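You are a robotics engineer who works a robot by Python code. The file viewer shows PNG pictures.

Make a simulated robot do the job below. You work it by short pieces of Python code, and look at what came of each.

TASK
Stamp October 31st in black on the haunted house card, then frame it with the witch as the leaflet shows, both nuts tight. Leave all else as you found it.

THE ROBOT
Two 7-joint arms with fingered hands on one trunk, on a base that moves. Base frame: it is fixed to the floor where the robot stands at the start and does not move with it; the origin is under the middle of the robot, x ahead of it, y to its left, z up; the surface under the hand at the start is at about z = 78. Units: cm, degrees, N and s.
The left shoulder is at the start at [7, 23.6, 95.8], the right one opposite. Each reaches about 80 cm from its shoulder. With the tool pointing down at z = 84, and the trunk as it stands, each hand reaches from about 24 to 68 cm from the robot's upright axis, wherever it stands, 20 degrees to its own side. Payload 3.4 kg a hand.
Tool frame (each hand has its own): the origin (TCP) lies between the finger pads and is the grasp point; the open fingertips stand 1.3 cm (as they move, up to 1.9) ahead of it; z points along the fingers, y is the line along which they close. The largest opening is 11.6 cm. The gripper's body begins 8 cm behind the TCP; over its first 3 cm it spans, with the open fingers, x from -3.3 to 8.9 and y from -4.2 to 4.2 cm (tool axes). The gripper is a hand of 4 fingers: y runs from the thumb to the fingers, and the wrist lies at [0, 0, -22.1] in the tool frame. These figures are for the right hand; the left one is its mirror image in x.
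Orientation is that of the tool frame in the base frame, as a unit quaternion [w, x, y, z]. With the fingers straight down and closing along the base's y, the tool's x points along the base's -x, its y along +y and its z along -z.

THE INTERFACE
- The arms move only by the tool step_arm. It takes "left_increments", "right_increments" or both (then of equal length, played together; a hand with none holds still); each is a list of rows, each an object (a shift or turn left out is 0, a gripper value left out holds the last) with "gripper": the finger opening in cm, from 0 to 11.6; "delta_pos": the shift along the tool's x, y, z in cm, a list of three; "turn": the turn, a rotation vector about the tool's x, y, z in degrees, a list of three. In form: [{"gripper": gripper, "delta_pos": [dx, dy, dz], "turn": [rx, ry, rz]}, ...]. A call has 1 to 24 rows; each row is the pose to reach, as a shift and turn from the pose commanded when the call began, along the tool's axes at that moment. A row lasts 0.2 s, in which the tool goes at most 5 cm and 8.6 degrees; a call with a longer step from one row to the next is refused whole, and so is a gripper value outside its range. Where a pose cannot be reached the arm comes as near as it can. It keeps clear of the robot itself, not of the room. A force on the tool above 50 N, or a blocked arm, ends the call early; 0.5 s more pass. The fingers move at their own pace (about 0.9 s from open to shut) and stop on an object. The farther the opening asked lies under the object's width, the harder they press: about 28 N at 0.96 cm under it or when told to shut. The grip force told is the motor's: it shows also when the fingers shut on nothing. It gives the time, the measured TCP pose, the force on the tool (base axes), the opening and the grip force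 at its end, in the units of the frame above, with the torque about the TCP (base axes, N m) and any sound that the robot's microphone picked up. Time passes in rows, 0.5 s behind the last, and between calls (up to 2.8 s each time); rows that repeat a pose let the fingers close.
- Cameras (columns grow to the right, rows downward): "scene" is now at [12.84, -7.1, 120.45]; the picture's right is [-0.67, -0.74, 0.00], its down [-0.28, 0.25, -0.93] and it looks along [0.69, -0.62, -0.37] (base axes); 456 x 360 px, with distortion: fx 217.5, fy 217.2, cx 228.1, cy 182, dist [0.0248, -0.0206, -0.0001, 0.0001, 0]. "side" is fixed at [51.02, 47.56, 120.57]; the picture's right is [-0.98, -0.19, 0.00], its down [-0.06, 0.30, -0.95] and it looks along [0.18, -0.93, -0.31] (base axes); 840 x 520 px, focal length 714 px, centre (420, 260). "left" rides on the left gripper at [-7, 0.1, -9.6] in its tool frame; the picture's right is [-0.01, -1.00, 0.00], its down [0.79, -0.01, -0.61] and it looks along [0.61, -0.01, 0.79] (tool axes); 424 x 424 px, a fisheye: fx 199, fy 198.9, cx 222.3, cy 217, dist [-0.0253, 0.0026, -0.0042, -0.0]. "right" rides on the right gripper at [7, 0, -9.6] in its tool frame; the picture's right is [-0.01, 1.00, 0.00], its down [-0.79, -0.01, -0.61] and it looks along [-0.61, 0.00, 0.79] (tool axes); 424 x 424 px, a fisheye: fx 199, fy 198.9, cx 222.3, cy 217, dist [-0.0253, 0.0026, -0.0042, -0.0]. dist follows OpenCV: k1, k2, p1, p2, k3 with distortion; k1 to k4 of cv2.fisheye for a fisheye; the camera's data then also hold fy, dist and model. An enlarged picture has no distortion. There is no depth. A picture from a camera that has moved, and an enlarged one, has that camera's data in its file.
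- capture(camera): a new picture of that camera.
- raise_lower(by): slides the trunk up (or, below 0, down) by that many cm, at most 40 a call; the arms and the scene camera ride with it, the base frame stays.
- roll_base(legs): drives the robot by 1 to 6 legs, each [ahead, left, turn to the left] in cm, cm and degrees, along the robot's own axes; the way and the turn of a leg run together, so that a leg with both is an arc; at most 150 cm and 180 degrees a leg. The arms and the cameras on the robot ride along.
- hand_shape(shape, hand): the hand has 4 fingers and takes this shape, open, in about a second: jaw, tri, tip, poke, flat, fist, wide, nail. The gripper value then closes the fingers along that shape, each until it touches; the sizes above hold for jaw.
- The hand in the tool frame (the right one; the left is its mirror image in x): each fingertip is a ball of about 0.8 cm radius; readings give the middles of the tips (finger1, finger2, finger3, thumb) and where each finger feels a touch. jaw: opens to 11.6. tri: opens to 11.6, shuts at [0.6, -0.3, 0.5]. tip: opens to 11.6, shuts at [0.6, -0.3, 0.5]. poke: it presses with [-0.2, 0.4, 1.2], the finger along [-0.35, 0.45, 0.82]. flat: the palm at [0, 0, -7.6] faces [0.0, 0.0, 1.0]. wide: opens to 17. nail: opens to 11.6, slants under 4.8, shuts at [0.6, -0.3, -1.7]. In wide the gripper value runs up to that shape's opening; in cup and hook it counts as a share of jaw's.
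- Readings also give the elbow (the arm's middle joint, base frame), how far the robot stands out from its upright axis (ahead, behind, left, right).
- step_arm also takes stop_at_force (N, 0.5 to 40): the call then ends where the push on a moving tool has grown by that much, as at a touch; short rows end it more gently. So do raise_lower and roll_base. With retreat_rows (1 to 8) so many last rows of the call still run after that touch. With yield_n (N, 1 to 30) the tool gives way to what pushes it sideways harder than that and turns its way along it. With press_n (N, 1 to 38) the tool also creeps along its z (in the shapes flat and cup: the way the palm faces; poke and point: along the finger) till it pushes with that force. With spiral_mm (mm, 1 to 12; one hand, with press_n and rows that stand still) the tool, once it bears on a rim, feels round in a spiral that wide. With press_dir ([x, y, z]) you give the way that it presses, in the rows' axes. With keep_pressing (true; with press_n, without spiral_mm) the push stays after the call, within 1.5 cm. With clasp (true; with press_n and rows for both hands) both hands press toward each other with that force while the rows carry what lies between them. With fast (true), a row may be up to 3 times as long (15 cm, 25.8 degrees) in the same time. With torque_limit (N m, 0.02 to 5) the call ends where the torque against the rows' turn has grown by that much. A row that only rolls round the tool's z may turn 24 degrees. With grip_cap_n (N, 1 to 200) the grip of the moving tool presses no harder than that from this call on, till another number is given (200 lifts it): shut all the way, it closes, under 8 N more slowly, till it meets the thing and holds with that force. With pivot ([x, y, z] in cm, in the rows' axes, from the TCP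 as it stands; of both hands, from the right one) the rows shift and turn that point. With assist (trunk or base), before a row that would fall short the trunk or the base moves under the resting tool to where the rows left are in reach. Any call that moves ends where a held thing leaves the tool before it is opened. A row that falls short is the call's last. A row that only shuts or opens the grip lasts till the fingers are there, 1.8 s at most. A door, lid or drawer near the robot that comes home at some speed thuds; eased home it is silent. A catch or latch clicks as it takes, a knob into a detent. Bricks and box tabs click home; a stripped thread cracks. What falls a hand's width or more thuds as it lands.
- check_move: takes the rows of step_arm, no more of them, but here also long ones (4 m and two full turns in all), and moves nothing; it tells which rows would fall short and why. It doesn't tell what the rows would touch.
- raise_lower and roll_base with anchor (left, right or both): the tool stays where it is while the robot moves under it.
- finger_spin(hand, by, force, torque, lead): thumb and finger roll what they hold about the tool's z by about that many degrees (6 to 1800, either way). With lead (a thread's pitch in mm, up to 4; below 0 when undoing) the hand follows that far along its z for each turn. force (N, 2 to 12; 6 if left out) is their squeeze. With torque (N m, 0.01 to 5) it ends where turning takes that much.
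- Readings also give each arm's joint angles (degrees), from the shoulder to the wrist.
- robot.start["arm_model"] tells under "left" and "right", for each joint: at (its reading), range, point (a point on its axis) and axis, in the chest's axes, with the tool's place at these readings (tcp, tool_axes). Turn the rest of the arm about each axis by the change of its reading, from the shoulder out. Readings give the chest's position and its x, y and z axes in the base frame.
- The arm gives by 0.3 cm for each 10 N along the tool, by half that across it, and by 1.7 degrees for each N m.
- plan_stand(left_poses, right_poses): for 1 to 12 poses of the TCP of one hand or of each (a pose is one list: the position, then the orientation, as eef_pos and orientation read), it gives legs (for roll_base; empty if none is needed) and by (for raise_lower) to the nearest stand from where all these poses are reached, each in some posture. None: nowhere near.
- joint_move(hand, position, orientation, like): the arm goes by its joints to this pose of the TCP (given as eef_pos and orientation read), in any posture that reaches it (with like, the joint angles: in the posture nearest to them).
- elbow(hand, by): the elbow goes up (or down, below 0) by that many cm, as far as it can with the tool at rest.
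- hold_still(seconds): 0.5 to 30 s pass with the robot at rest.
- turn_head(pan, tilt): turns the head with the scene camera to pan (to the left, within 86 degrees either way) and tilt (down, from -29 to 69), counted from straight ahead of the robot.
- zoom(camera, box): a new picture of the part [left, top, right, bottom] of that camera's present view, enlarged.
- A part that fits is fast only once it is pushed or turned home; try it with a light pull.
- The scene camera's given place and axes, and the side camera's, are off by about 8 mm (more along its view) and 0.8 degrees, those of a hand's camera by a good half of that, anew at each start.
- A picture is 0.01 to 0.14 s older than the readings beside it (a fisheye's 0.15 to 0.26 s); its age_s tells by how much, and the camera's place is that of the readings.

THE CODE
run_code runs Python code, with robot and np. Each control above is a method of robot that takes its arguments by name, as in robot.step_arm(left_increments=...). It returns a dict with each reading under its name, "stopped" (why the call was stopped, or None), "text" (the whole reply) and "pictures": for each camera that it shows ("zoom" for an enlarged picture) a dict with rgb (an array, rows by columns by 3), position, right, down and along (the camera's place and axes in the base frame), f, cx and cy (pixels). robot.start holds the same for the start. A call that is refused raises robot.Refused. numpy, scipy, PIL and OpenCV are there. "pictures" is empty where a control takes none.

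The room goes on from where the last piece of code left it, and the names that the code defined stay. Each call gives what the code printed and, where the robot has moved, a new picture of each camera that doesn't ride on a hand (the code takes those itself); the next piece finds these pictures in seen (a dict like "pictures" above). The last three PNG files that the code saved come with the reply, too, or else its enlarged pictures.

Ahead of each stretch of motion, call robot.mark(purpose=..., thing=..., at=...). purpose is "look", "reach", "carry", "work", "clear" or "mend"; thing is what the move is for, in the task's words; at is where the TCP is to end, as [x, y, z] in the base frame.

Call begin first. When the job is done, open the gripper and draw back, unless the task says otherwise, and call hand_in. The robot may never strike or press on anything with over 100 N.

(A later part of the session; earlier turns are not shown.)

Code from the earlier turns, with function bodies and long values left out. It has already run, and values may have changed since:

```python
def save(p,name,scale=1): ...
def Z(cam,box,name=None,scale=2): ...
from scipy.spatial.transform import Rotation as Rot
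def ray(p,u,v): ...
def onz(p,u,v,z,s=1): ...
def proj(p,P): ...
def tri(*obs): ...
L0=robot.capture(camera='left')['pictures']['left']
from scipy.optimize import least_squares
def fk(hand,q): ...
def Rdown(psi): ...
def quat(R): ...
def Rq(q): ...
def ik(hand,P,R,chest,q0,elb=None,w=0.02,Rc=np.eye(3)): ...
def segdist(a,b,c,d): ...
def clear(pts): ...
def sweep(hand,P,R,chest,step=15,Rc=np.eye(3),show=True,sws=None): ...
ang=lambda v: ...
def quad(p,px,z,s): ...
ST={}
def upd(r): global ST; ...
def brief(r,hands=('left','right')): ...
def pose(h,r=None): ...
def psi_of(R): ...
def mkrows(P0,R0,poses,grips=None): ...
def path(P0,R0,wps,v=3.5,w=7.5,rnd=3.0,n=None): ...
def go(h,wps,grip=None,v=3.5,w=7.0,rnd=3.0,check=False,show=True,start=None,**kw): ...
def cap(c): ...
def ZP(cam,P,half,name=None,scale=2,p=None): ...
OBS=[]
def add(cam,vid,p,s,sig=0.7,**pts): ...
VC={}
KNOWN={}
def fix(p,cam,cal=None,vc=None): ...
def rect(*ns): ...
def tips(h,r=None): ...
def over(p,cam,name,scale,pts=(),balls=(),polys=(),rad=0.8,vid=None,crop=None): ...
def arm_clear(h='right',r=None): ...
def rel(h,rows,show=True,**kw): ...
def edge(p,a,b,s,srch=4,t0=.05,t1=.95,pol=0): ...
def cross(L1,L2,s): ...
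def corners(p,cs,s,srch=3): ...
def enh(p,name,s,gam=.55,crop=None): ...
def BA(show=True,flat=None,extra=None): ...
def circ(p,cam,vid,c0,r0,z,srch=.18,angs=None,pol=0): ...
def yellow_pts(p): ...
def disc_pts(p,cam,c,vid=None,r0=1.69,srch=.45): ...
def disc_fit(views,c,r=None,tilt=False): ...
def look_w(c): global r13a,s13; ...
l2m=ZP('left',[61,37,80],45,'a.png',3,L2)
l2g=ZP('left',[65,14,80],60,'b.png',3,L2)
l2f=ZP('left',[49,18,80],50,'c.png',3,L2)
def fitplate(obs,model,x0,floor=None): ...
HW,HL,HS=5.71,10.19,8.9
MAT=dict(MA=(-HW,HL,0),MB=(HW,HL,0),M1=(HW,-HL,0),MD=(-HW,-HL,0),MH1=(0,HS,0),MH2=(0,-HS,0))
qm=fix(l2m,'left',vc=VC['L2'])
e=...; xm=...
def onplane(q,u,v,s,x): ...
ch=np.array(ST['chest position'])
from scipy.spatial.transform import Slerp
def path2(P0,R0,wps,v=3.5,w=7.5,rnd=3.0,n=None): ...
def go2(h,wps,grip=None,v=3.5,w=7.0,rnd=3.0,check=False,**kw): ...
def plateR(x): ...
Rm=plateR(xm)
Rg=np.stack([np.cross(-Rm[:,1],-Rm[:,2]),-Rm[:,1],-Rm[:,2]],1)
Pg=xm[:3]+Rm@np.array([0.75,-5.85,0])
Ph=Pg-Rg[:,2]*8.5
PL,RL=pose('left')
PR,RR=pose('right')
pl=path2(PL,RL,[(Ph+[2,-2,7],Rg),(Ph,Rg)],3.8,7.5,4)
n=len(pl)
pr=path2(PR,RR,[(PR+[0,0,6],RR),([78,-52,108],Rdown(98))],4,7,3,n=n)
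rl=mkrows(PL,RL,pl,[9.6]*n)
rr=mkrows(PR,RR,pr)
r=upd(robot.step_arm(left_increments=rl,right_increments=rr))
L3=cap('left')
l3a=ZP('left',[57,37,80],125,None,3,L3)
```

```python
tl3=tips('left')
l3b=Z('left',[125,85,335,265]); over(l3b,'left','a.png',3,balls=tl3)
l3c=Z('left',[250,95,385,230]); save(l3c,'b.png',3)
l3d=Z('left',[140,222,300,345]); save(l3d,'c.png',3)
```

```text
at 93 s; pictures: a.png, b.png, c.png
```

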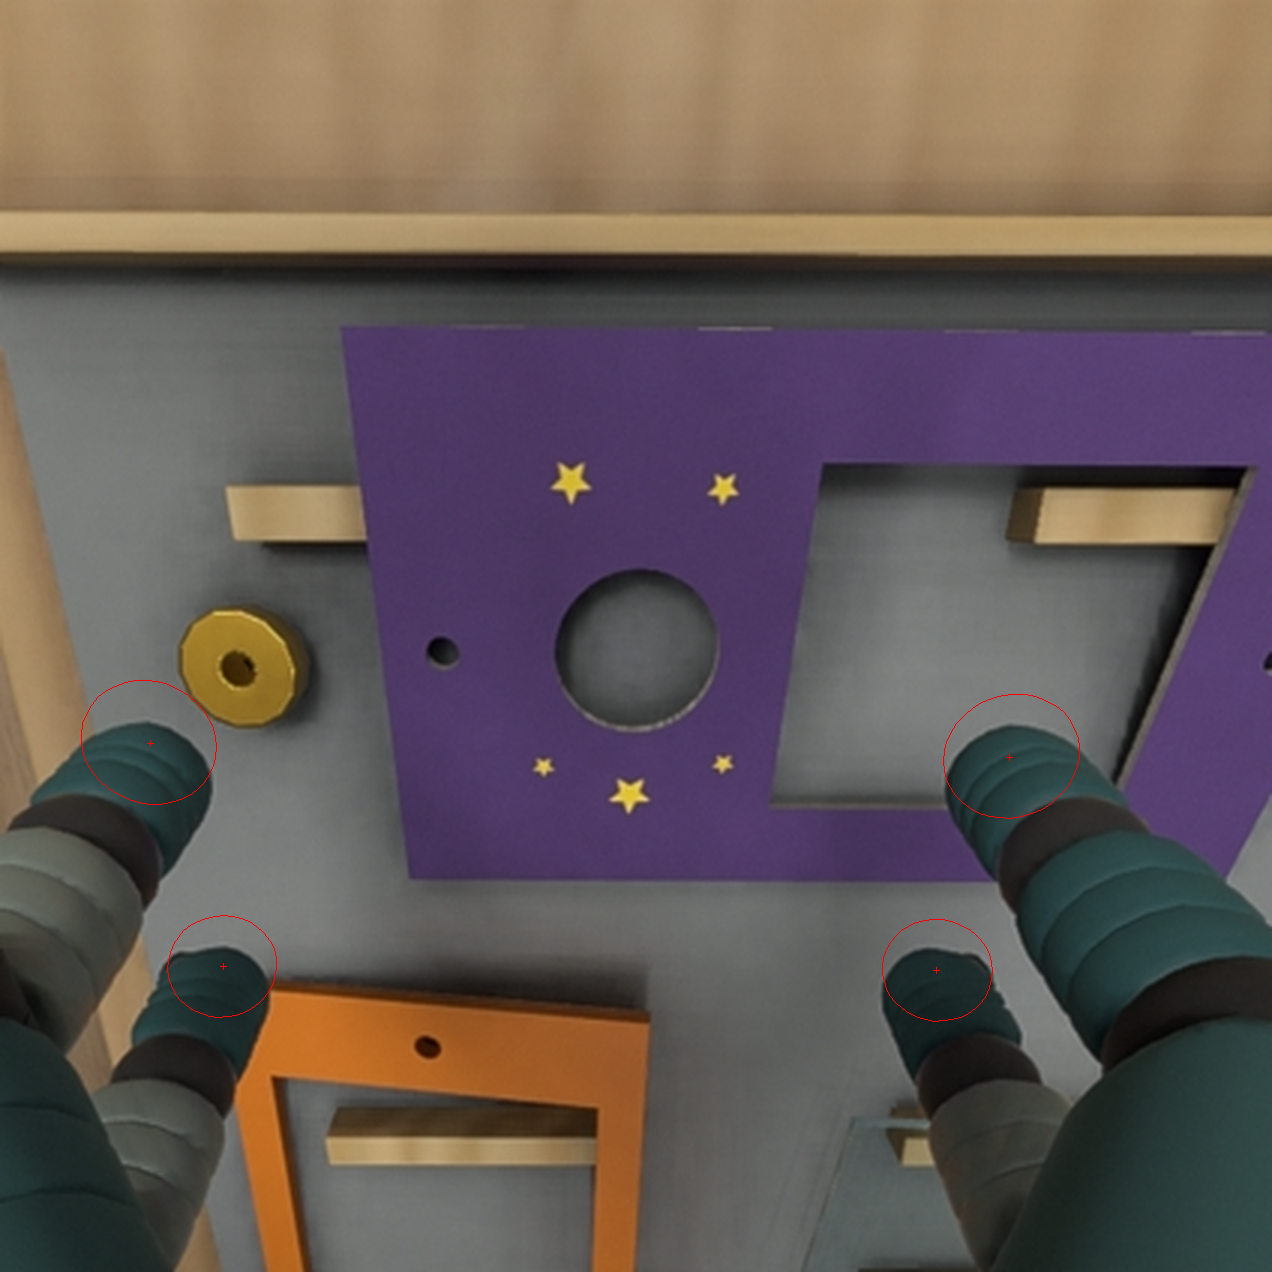

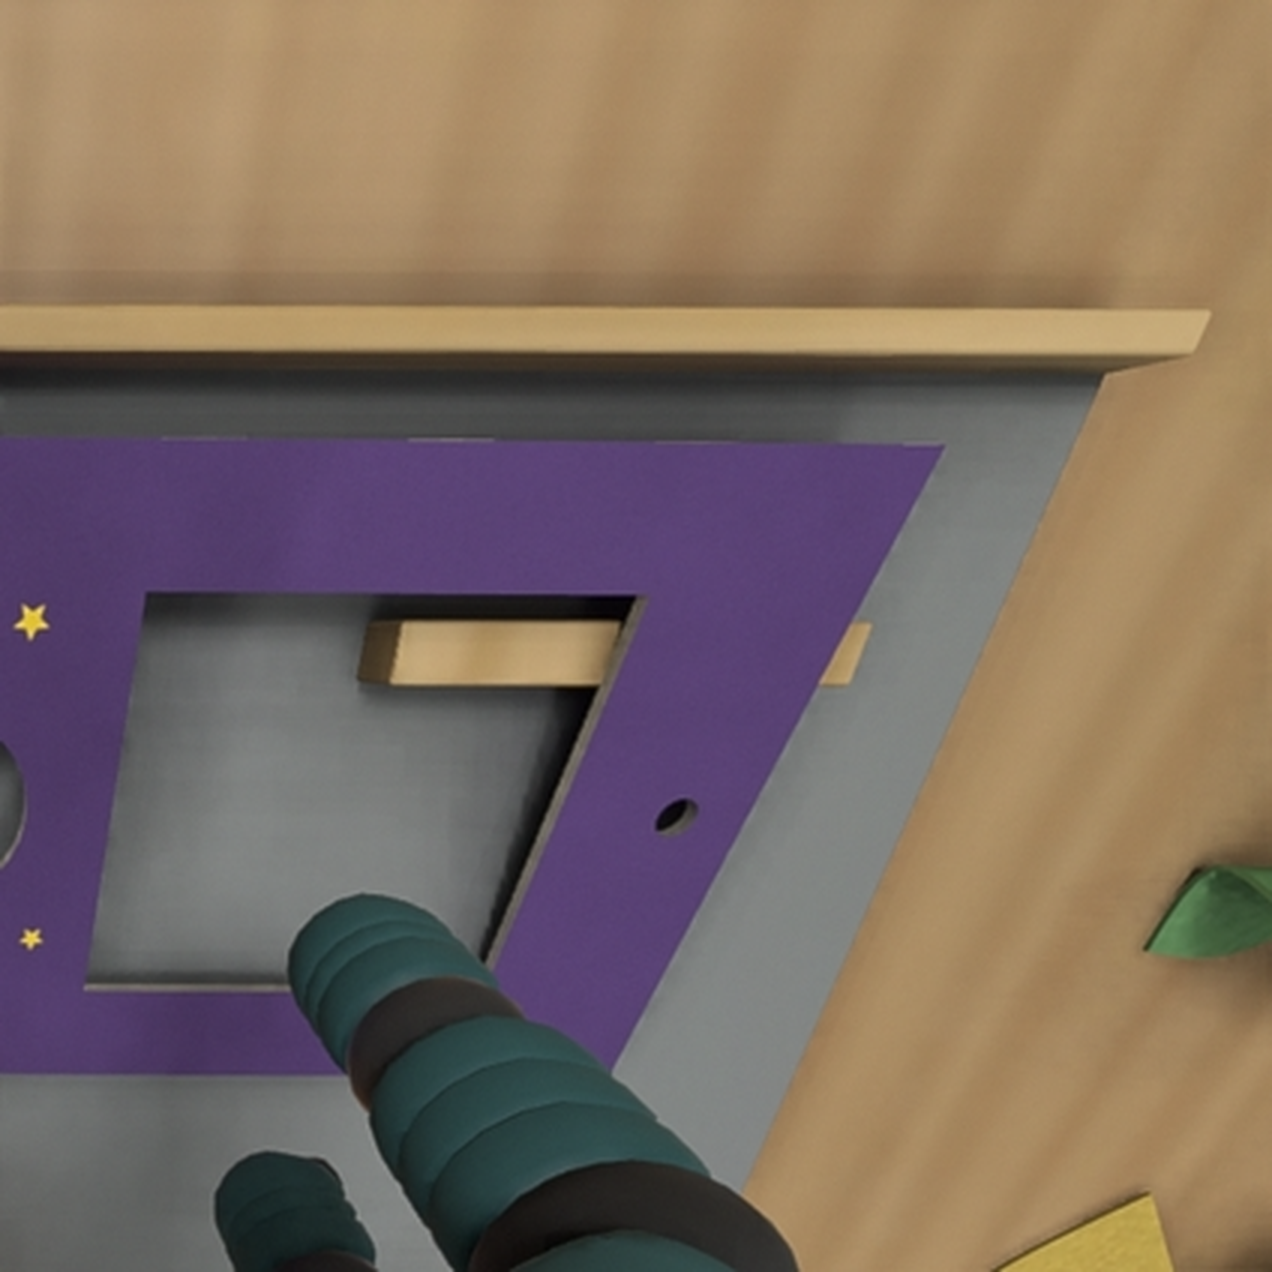

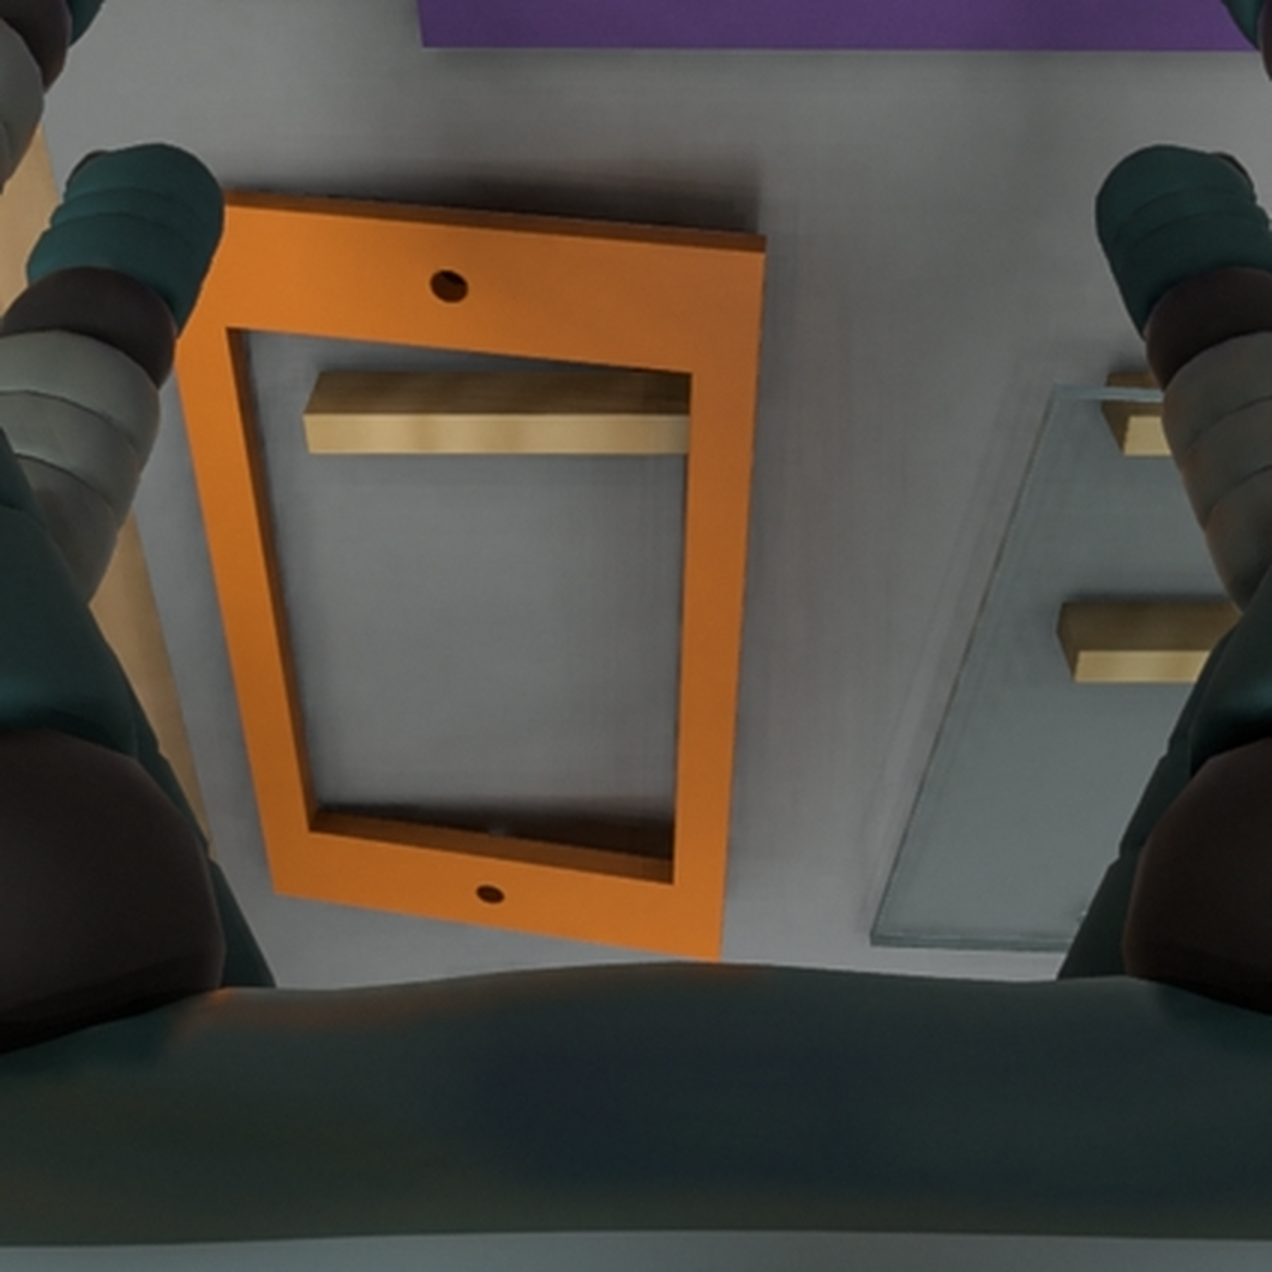

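```python
PL,RL=pose('left'); print(ST['left_fingertips'])
yy=np.mean(np.abs(np.array(ST['left_fingertips'])[:,1])); 
for i,(a,b) in enumerate([(-1,1),(1,1),(1,-1),(-1,-1)]): KNOWN['l3t%d'%i]=PL+RL@np.array([1.9*a,yy*b,.5])
add('left','L3',l3b,3,1.5,l3t0=(149,780),l3t1=(219,995),l3t2=(934,996),l3t3=(1008,783))
add('left','L3',l3b,3,.6,MD=(341,326),M1=(410,878),MH2=(443,652),MW3=(769,809),MW4=(822,463),MW1=(1257,466),N2=(237,668),F4=(649,1023),FH2=(427,1047))
add('left','L3',l3c,3,.6,MA=(946,445),MH1=(676,817),MW1=(649,596),MW3=(84,992),MW4=(146,591))
add('left','L3',l3d,3,.6,M1=(423,46),F4=(766,253),F1=(720,961),F2=(275,892),FH2=(449,286),FH1=(490,894),G2=(870,944),G3=(1053,398))
OBS[:]=[o for o in OBS if not (o[1]=='L0' and o[3]=='MW3')]
BA(show='MGFN'); print(VC['L3'],VC['L2'])
q3b,q3c,qm=fix(l3b,'left',vc=VC['L3']),fix(l3c,'left',vc=VC['L3']),fix(l2m,'left',vc=VC['L2'])
xm,e=fitplate([(q3b,'MD',341,326,3),(q3b,'M1',410,878,3),(q3b,'MH2',443,652,3),(q3c,'MA',946,445,3),(q3c,'MH1',676,817,3)],MAT,xm); print(xm,e)
print('window',[onplane(q3b,u,v,3,xm) for u,v in [(769,809),(822,463),(1257,466)]],'round',[onplane(q3b,u,v,3,xm) for u,v in [(555,650),(719,650),(640,569)]])
print('hole',[onplane(q3b,u,v,3,xm) for u,v in [(426,652),(460,652)]],'thick',onplane(q3c,636,596,3,xm),onplane(q3c,649,596,3,xm))
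Rm=plateR(xm); print('corners',[xm[:3]+Rm@np.array(MAT[k]) for k in ('M1','MB','MA','MD')])
print('bar', tri((q3c,390,686,3),(qm,688,678,3)),tri((q3c,403,621,3),(qm,651,678,3)),tri((q3b,233,540,3),(qm,857,1164,3)))
```

```text
[[-1.92, 5.65, 0.5], [1.88, 5.59, 0.47], [1.86, -5.65, 0.47], [-1.85, -5.64, 0.41]]
rms 0.58 side [ 0.06 -0.   -0.71 -0.3   0.38 -0.06] scene [ 0.2   0.51 -1.14  0.22 -0.16 -0.23] right [-0.17 -0.15  0.32 -0.3  -0.18  0.26] left [ 0.18 -0.21 -0.34  0.14 -0.28  0.11]
  off S H4 [-3.78 -1.45]
F1 [54.65  7.83 80.81] +- [0.06 0.07 0.12]
F2 [43.34  8.41 79.26] +- [0.08 0.07 0.14]
F3 [44.02 29.09 78.93] +- [0.17 0.12 0.25]
F4 [55.73 28.3  80.88] +- [0.04 0.05 0.09]
FH1 [49.05  9.47 80.08] +- [0.07 0.07 0.13]
FH2 [49.97 27.32 80.14] +- [0.05 0.05 0.1 ]
G1 [70.05  4.03 78.77] +- [0.07 0.08 0.2 ]
G2 [58.76  5.25 78.95] +- [0.07 0.07 0.14]
G3 [60.89 25.45 81.45] +- [0.05 0.06 0.09]
M1 [49.83 31.65 79.03] +- [0.05 0.05 0.11]
MA [70.8  42.05 81.14] +- [0.07 0.06 0.1 ]
MH1 [69.22 36.5  80.13] +- [0.06 0.06 0.1 ]
MH2 [51.36 37.26 80.09] +- [0.05 0.05 0.13]
MW1 [67.16 40.17 80.79] +- [0.06 0.05 0.1 ]
MW3 [58.67 33.3  79.45] +- [0.05 0.05 0.11]
N1 [48.97  1.81 79.87] +- [0.13 0.08 0.24]
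N2 [46.93 37.08 80.1 ] +- [0.07 0.05 0.14]
[ 0.02 -0.09  0.06  0.09  0.01  0.  ] [ 0.02  0.02 -0.03 -0.02 -0.03  0.07]
[ 60.28  36.88  80.19   0.01  10.66 -92.44] 0.17
window [array([ 3.68, -1.47, -0.  ]), array([-3.65, -1.5 , -0.  ]), array([-3.66,  6.66,  0.  ])] round [array([-0.08, -6.52, -0.  ]), array([-0.11, -3.05, -0.  ]), array([-1.73, -4.81,  0.  ])]
hole [array([-0.01, -9.26,  0.  ]), array([-0.02, -8.54, -0.  ])] thick [-3.64  6.48 -0.  ] [-3.64  6.7   0.  ]
corners [array([49.86, 31.71, 79.13]), array([70.22, 30.84, 79.13]), array([70.7 , 42.05, 81.24]), array([50.34, 42.92, 81.24])]
bar (array([63.46, 38.93, 80.26]), [0.0, 0.0]) (array([63.48, 39.93, 80.25]), [0.02, 0.02]) (array([47.34, 39.58, 80.09]), [0.0, 0.0])
at 93 s; pictures: none, as the robot has not moved
```

```python
def toolR(yaw,tilt):
    Rm_=Rot.from_euler('xyz',[0,tilt,yaw],degrees=True).as_matrix()
    return np.stack([np.cross(-Rm_[:,1],-Rm_[:,2]),-Rm_[:,1],-Rm_[:,2]],1)
Rg=toolR(xm[5],8.7); Cg=xm[:3]+Rm@np.array([.75,-5.84,-.12]); Pg=Cg-.48*Rg[:,2]; print(Pg)
r=go2('left',[(Pg+[0,-.3,4],Rg),(Pg+[0,0,1.5],Rg)],grip=9.4,v=2.0,rnd=1)
def matpose(name='a.png',x0=None,box=[40,60,405,300]):
    p=cap('left'); return p
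L4=cap('left'); l4a=Z('left',[95,85,350,290]); over(l4a,'left','a.png',3,balls=tips('left'),polys=[[xm[:3]+Rm@np.array(MAT[k]) for k in ('M1','MB','MA','MD')],[xm[:3]+Rm@np.array(k) for k in [(3.66,-1.485,0),(3.66,6.66,0),(-3.66,6.66,0),(-3.66,-1.485,0)]]])
print([ (Rm.T@(t-xm[:3])).round(2).tolist() for t in tips('left')])
```

```text
[54.41 36.34 80.4 ]
t 94.4 stopped: None
left [54.21 36.24 81.96] psi 87.73 z [0.006, 0.158, -0.987] F [-0.6, -0.5, -0.2] T [-0.04, 0.02, 0.04] w 9.35 grip 0.0 
   q [101.9, 122.2, -141.0, 108.0, -123.4, 53.9, 0.9] elbow [30.42, 28.38, 122.61]
["left joints allow a turn about the tool's z of: [190.0, -190.0]"]
   tips [[-1.93, 5.38, 0.5], [1.92, 5.43, 0.46], [1.84, -5.44, 0.53], [-1.95, -5.49, 0.45]] {}
[[-1.35, -11.42, 1.36], [2.5, -11.46, 1.51], [2.39, -0.59, 1.42], [-1.4, -0.55, 1.4]]
at 94 s; pictures: scene, side, a.png
```

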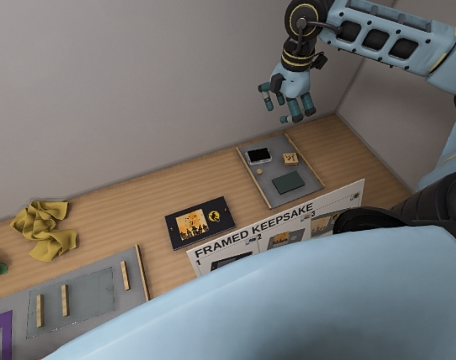

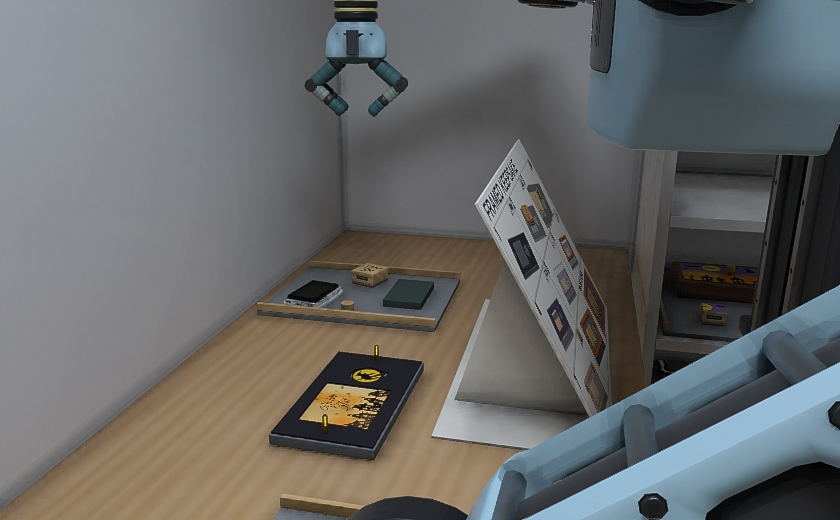

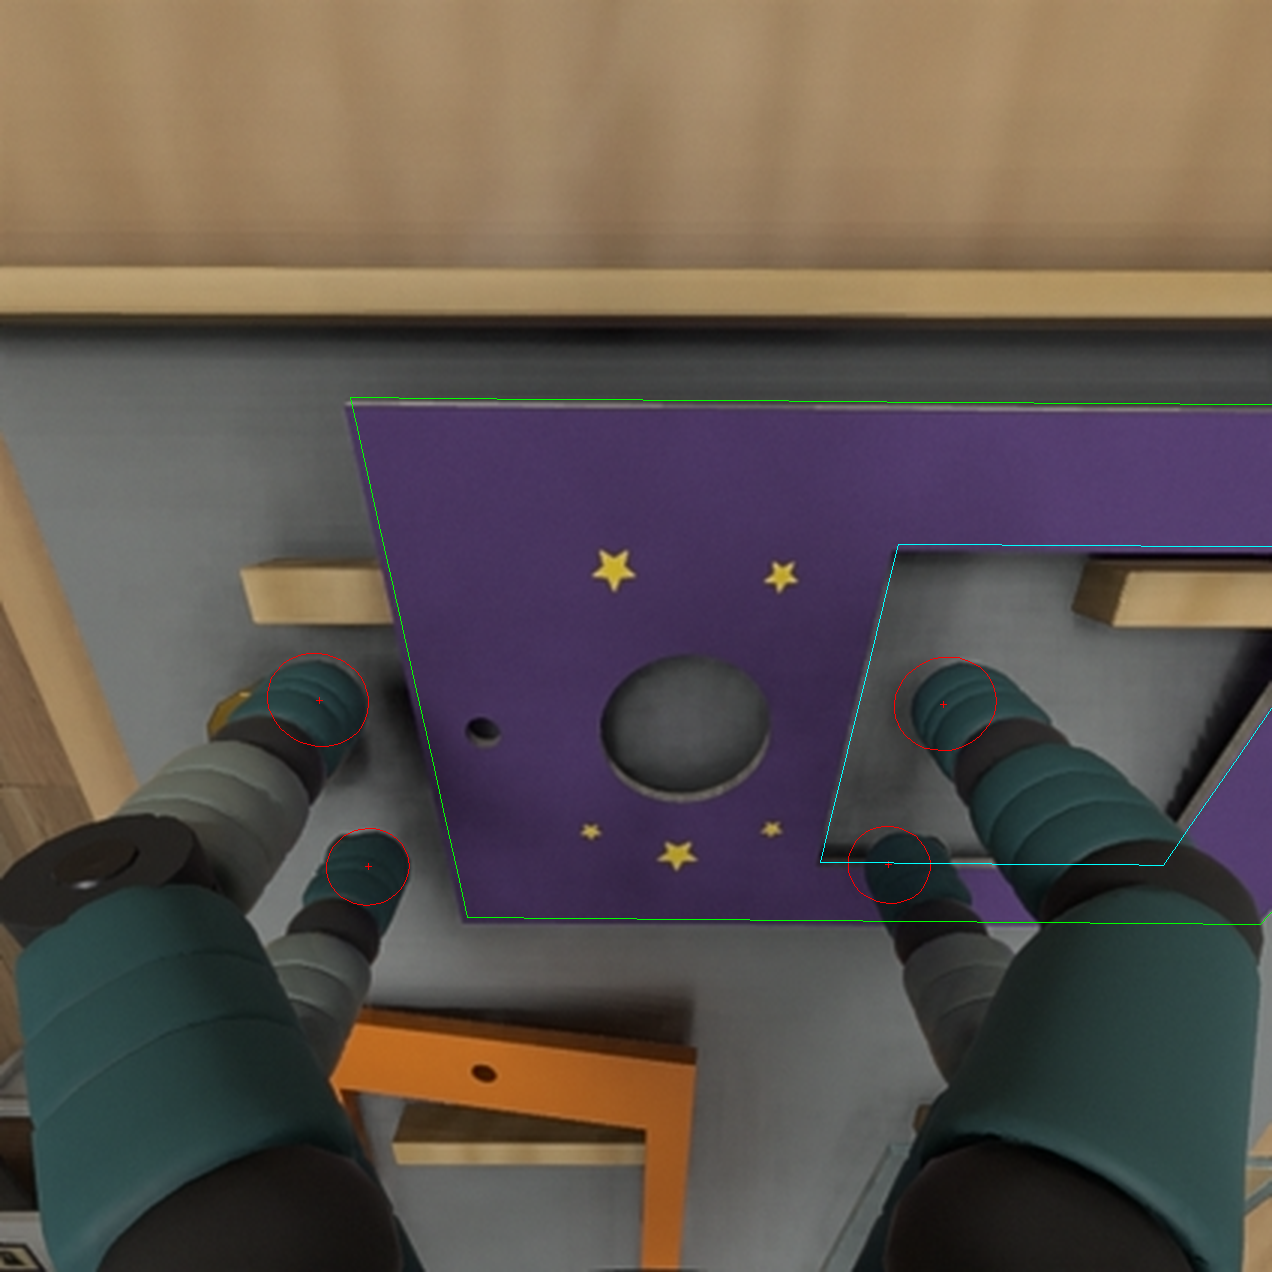

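```python
MAT.update(MW3=(3.66,-1.485,0),MW4=(-3.66,-1.485,0),MW1=(-3.66,6.66,0),MW2=(3.66,6.66,0))
add('left','L4',l4a,3,.6,MD=(347,406),M1=(464,924),MH2=(483,732),MW4=(895,546),MW3=(820,866),F4=(696,1066),FH2=(484,1073))
BA(show=False); q4=fix(l4a,'left')
x4,e=fitplate([(q4,'MD',347,406,3),(q4,'M1',464,924,3),(q4,'MH2',483,732,3),(q4,'MW4',895,546,3),(q4,'MW3',820,866,3)],MAT,xm); print(x4,e,xm)
R4m=plateR(x4); P0,R0=pose('left')
C0_=P0+.48*R0[:,2]; print('tips middle in mat frame',R4m.T@(C0_-x4[:3]))
want=x4[:3]+R4m@np.array([.78,-5.84-.08,-.16]); d=R0.T@(want-C0_); print(d)
r=rel('left',[{'delta_pos':[d[0]*min(1,k*1.3),d[1]*min(1,k*1.3),d[2]*k]} for k in (.3,.6,.8,.92,1.0)],stop_at_force=2)
print([ (R4m.T@(t-x4[:3])).round(2).tolist() for t in tips('left')])
l5a=Z('left',[95,85,350,290],'a.png',3)
```

```text
rms 0.58 side [ 0.07 -0.   -0.74 -0.3   0.38 -0.06] scene [ 0.21  0.51 -1.15  0.21 -0.16 -0.23] right [-0.17 -0.15  0.33 -0.29 -0.18  0.25] left [ 0.19 -0.25 -0.34  0.1  -0.28  0.08]
  off S H4 [-3.79 -1.45]
[ 60.23  36.87  80.21  -0.11   9.93 -92.11] 0.39 [ 60.28  36.88  80.19   0.01  10.66 -92.44]
tips middle in mat frame [ 0.54 -6.    1.38]
[ 0.21 -0.08  1.54]
t 95.8 stopped: None
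left [54.42 36.3  80.51] psi 87.74 z [0.003, 0.158, -0.987] F [1.2, 0.6, -0.5] T [0.0, -0.04, -0.02] w 9.35 grip 0.1 
   q [103.7, 119.9, -145.3, 105.2, -123.9, 51.0, 2.4] elbow [31.25, 29.19, 122.08]
["left joints allow a turn about the tool's z of: [190.0, -170.0]"]
   tips [[-1.93, 5.38, 0.5], [1.92, 5.43, 0.46], [1.84, -5.44, 0.53], [-1.95, -5.49, 0.45]] {}
[[-1.22, -11.16, -0.11], [2.63, -11.22, -0.01], [2.58, -0.35, -0.09], [-1.21, -0.29, -0.07]]
at 96 s; pictures: scene, side, a.png
```

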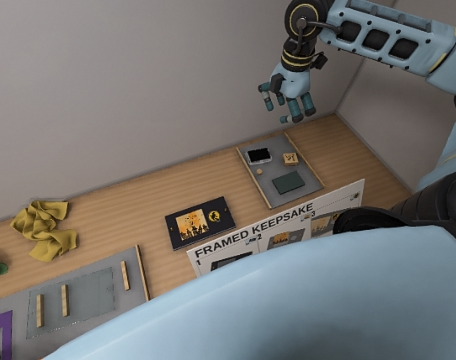

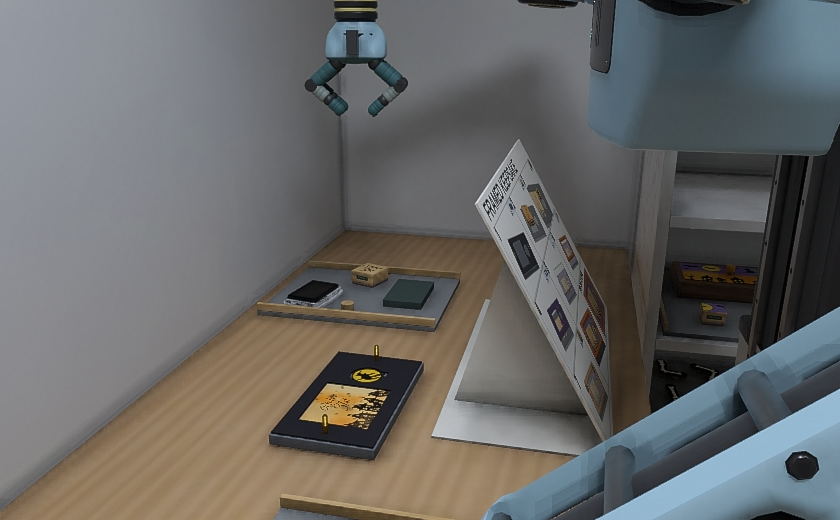

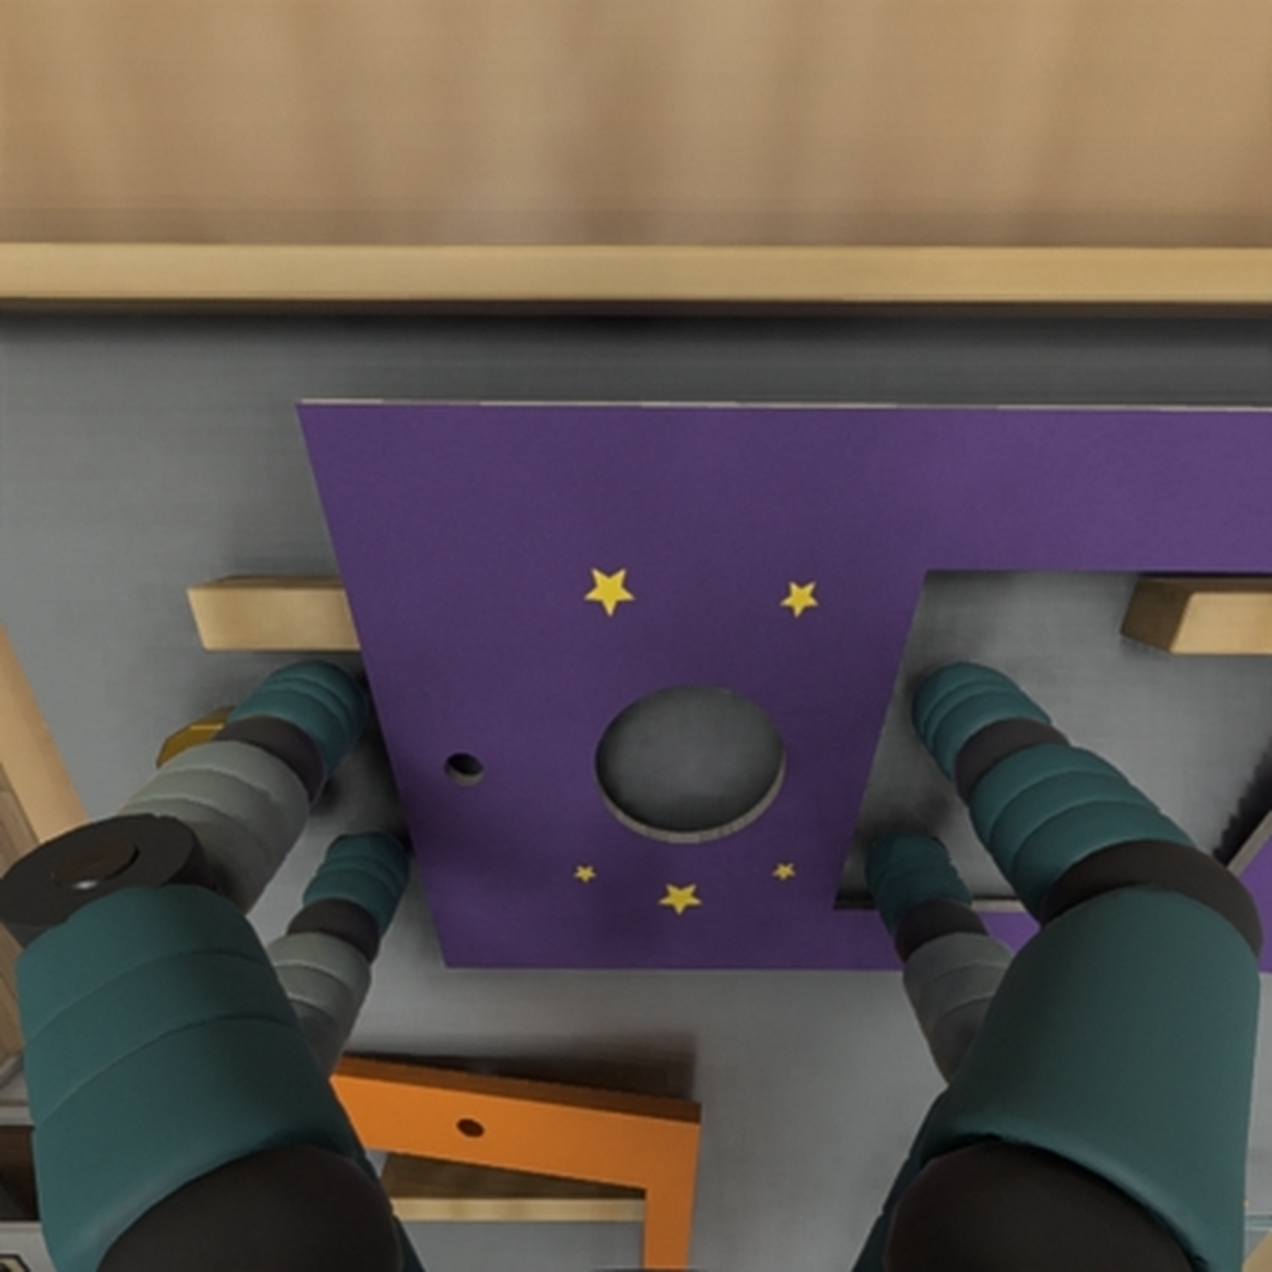

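```python
r=rel('left',[{'delta_pos':[0,.17,.06]},{'delta_pos':[0,.17,.14]}],stop_at_force=2)
r=rel('left',[{'gripper':7.9},{'gripper':7.9}],grip_cap_n=8)
l5a=Z('left',[95,85,350,290],'a.png',3)
```

```text
t 96.5 stopped: None
left [54.34 36.4  80.43] psi 87.73 z [0.006, 0.158, -0.987] F [1.2, -0.8, 1.3] T [-0.04, -0.02, 0.02] w 9.36 grip 0.1 
   q [103.6, 120.0, -145.6, 105.1, -124.0, 50.6, 2.4] elbow [31.11, 29.11, 122.45]
["left joints allow a turn about the tool's z of: [190.0, -170.0]"]
   tips [[-1.93, 5.38, 0.5], [1.92, 5.43, 0.46], [1.84, -5.44, 0.53], [-1.95, -5.49, 0.45]] {'left_touch': [None, [2.28, 5.99, 1.25], [2.28, -5.91, 1.21], None]}
t 97.6 stopped: None
left [54.3  36.38 80.48] psi 87.73 z [0.005, 0.156, -0.988] F [0.0, 0.2, 3.0] T [-0.1, -0.03, 0.02] w 8.28 grip 8.1 
   q [103.6, 120.0, -145.4, 105.2, -123.8, 50.7, 2.2] elbow [31.11, 29.11, 122.45]
["left joints allow a turn about the tool's z of: [190.0, -170.0]"]
   tips [[-1.84, 4.9, 0.52], [1.87, 4.92, 0.57], [1.9, -5.01, 0.47], [-1.87, -4.87, 0.54]] {'left_touch': [[-1.91, 4.3, 0.43], [1.86, 4.53, 0.51], [1.91, -4.7, 0.71], [-1.84, -4.42, 0.48]]}
at 98 s; pictures: scene, side, a.png
```

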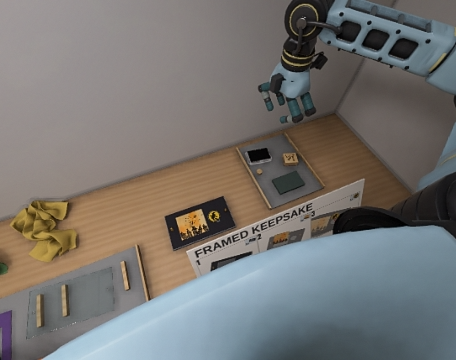

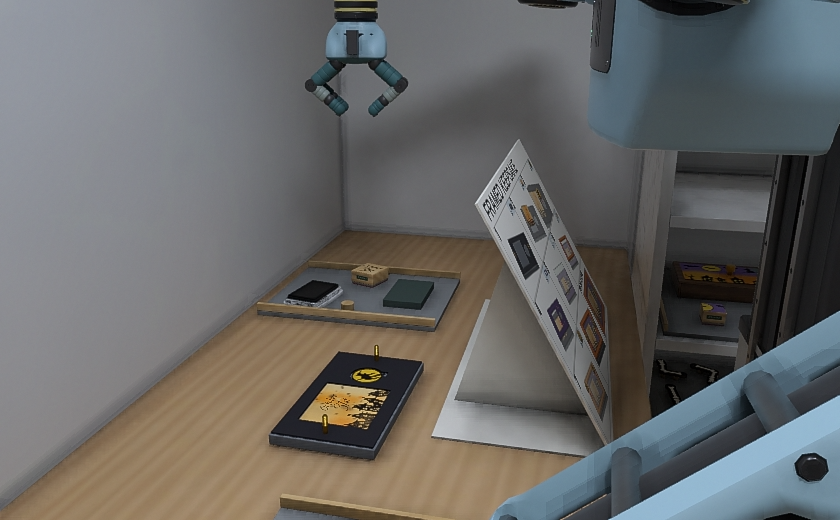

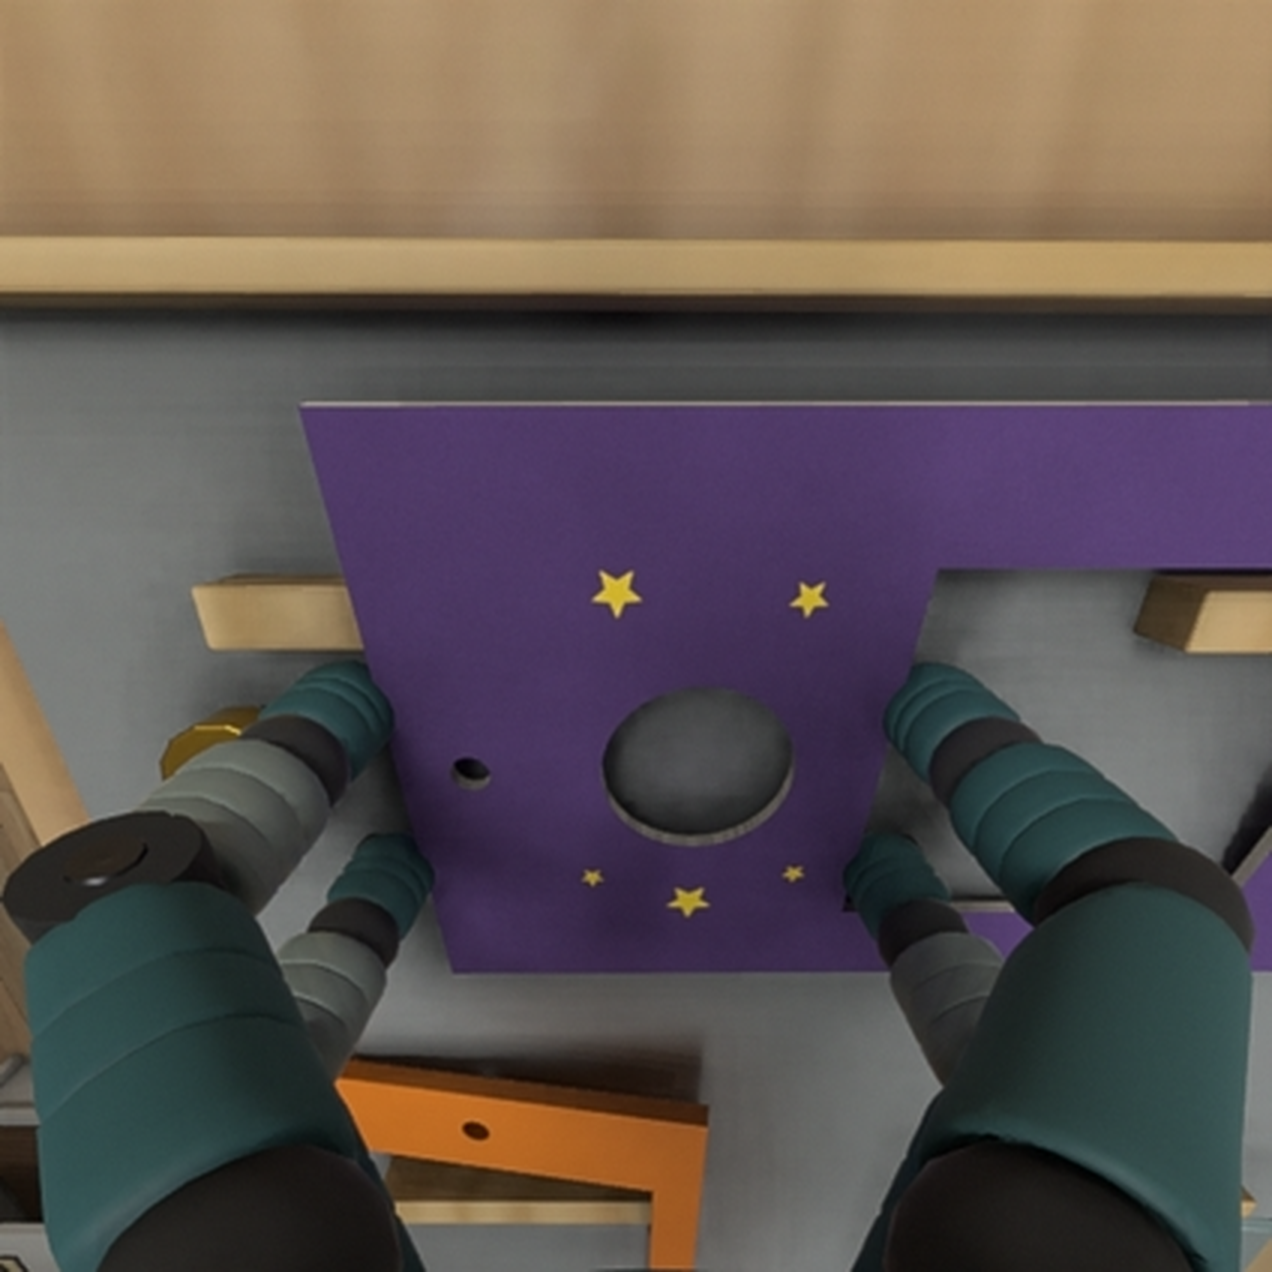

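```python
robot.mark(purpose='carry',thing='purple mat onto the studs',at=[72.3,-30.2,81])
P0,R0=pose('left'); Rl=toolR(xm[5],-1.3)
r=go2('left',[(P0+[0,-.2,1.8],R0),(P0+[0.5,-2,7],Rl)],v=1.6,rnd=.8)
L6=cap('left'); l6a=Z('left',[95,85,350,290],'a.png',3); l6b=Z('left',[280,120,420,260],'b.png',2)
```

```text
t 99.5 stopped: None
left [54.79 34.41 87.43] psi 87.41 z [0.004, -0.027, -1.0] F [-0.2, -0.1, 0.1] T [-0.03, 0.04, -0.02] w 8.28 grip 8.2 
   q [97.2, 126.4, -126.7, 111.4, -105.0, 63.4, -12.3] elbow [28.67, 27.8, 124.18]
["left joints allow a turn about the tool's z of: [160.0, -190.0]"]
   tips [[-1.84, 4.9, 0.52], [1.87, 4.92, 0.57], [1.9, -5.01, 0.47], [-1.87, -4.87, 0.54]] {'left_touch': [[-1.92, 4.31, 0.53], [1.87, 4.28, 0.52], [1.92, -4.39, 0.48], [-1.91, -4.48, 0.48]]}
at 100 s; pictures: scene, side, a.png, b.png
```

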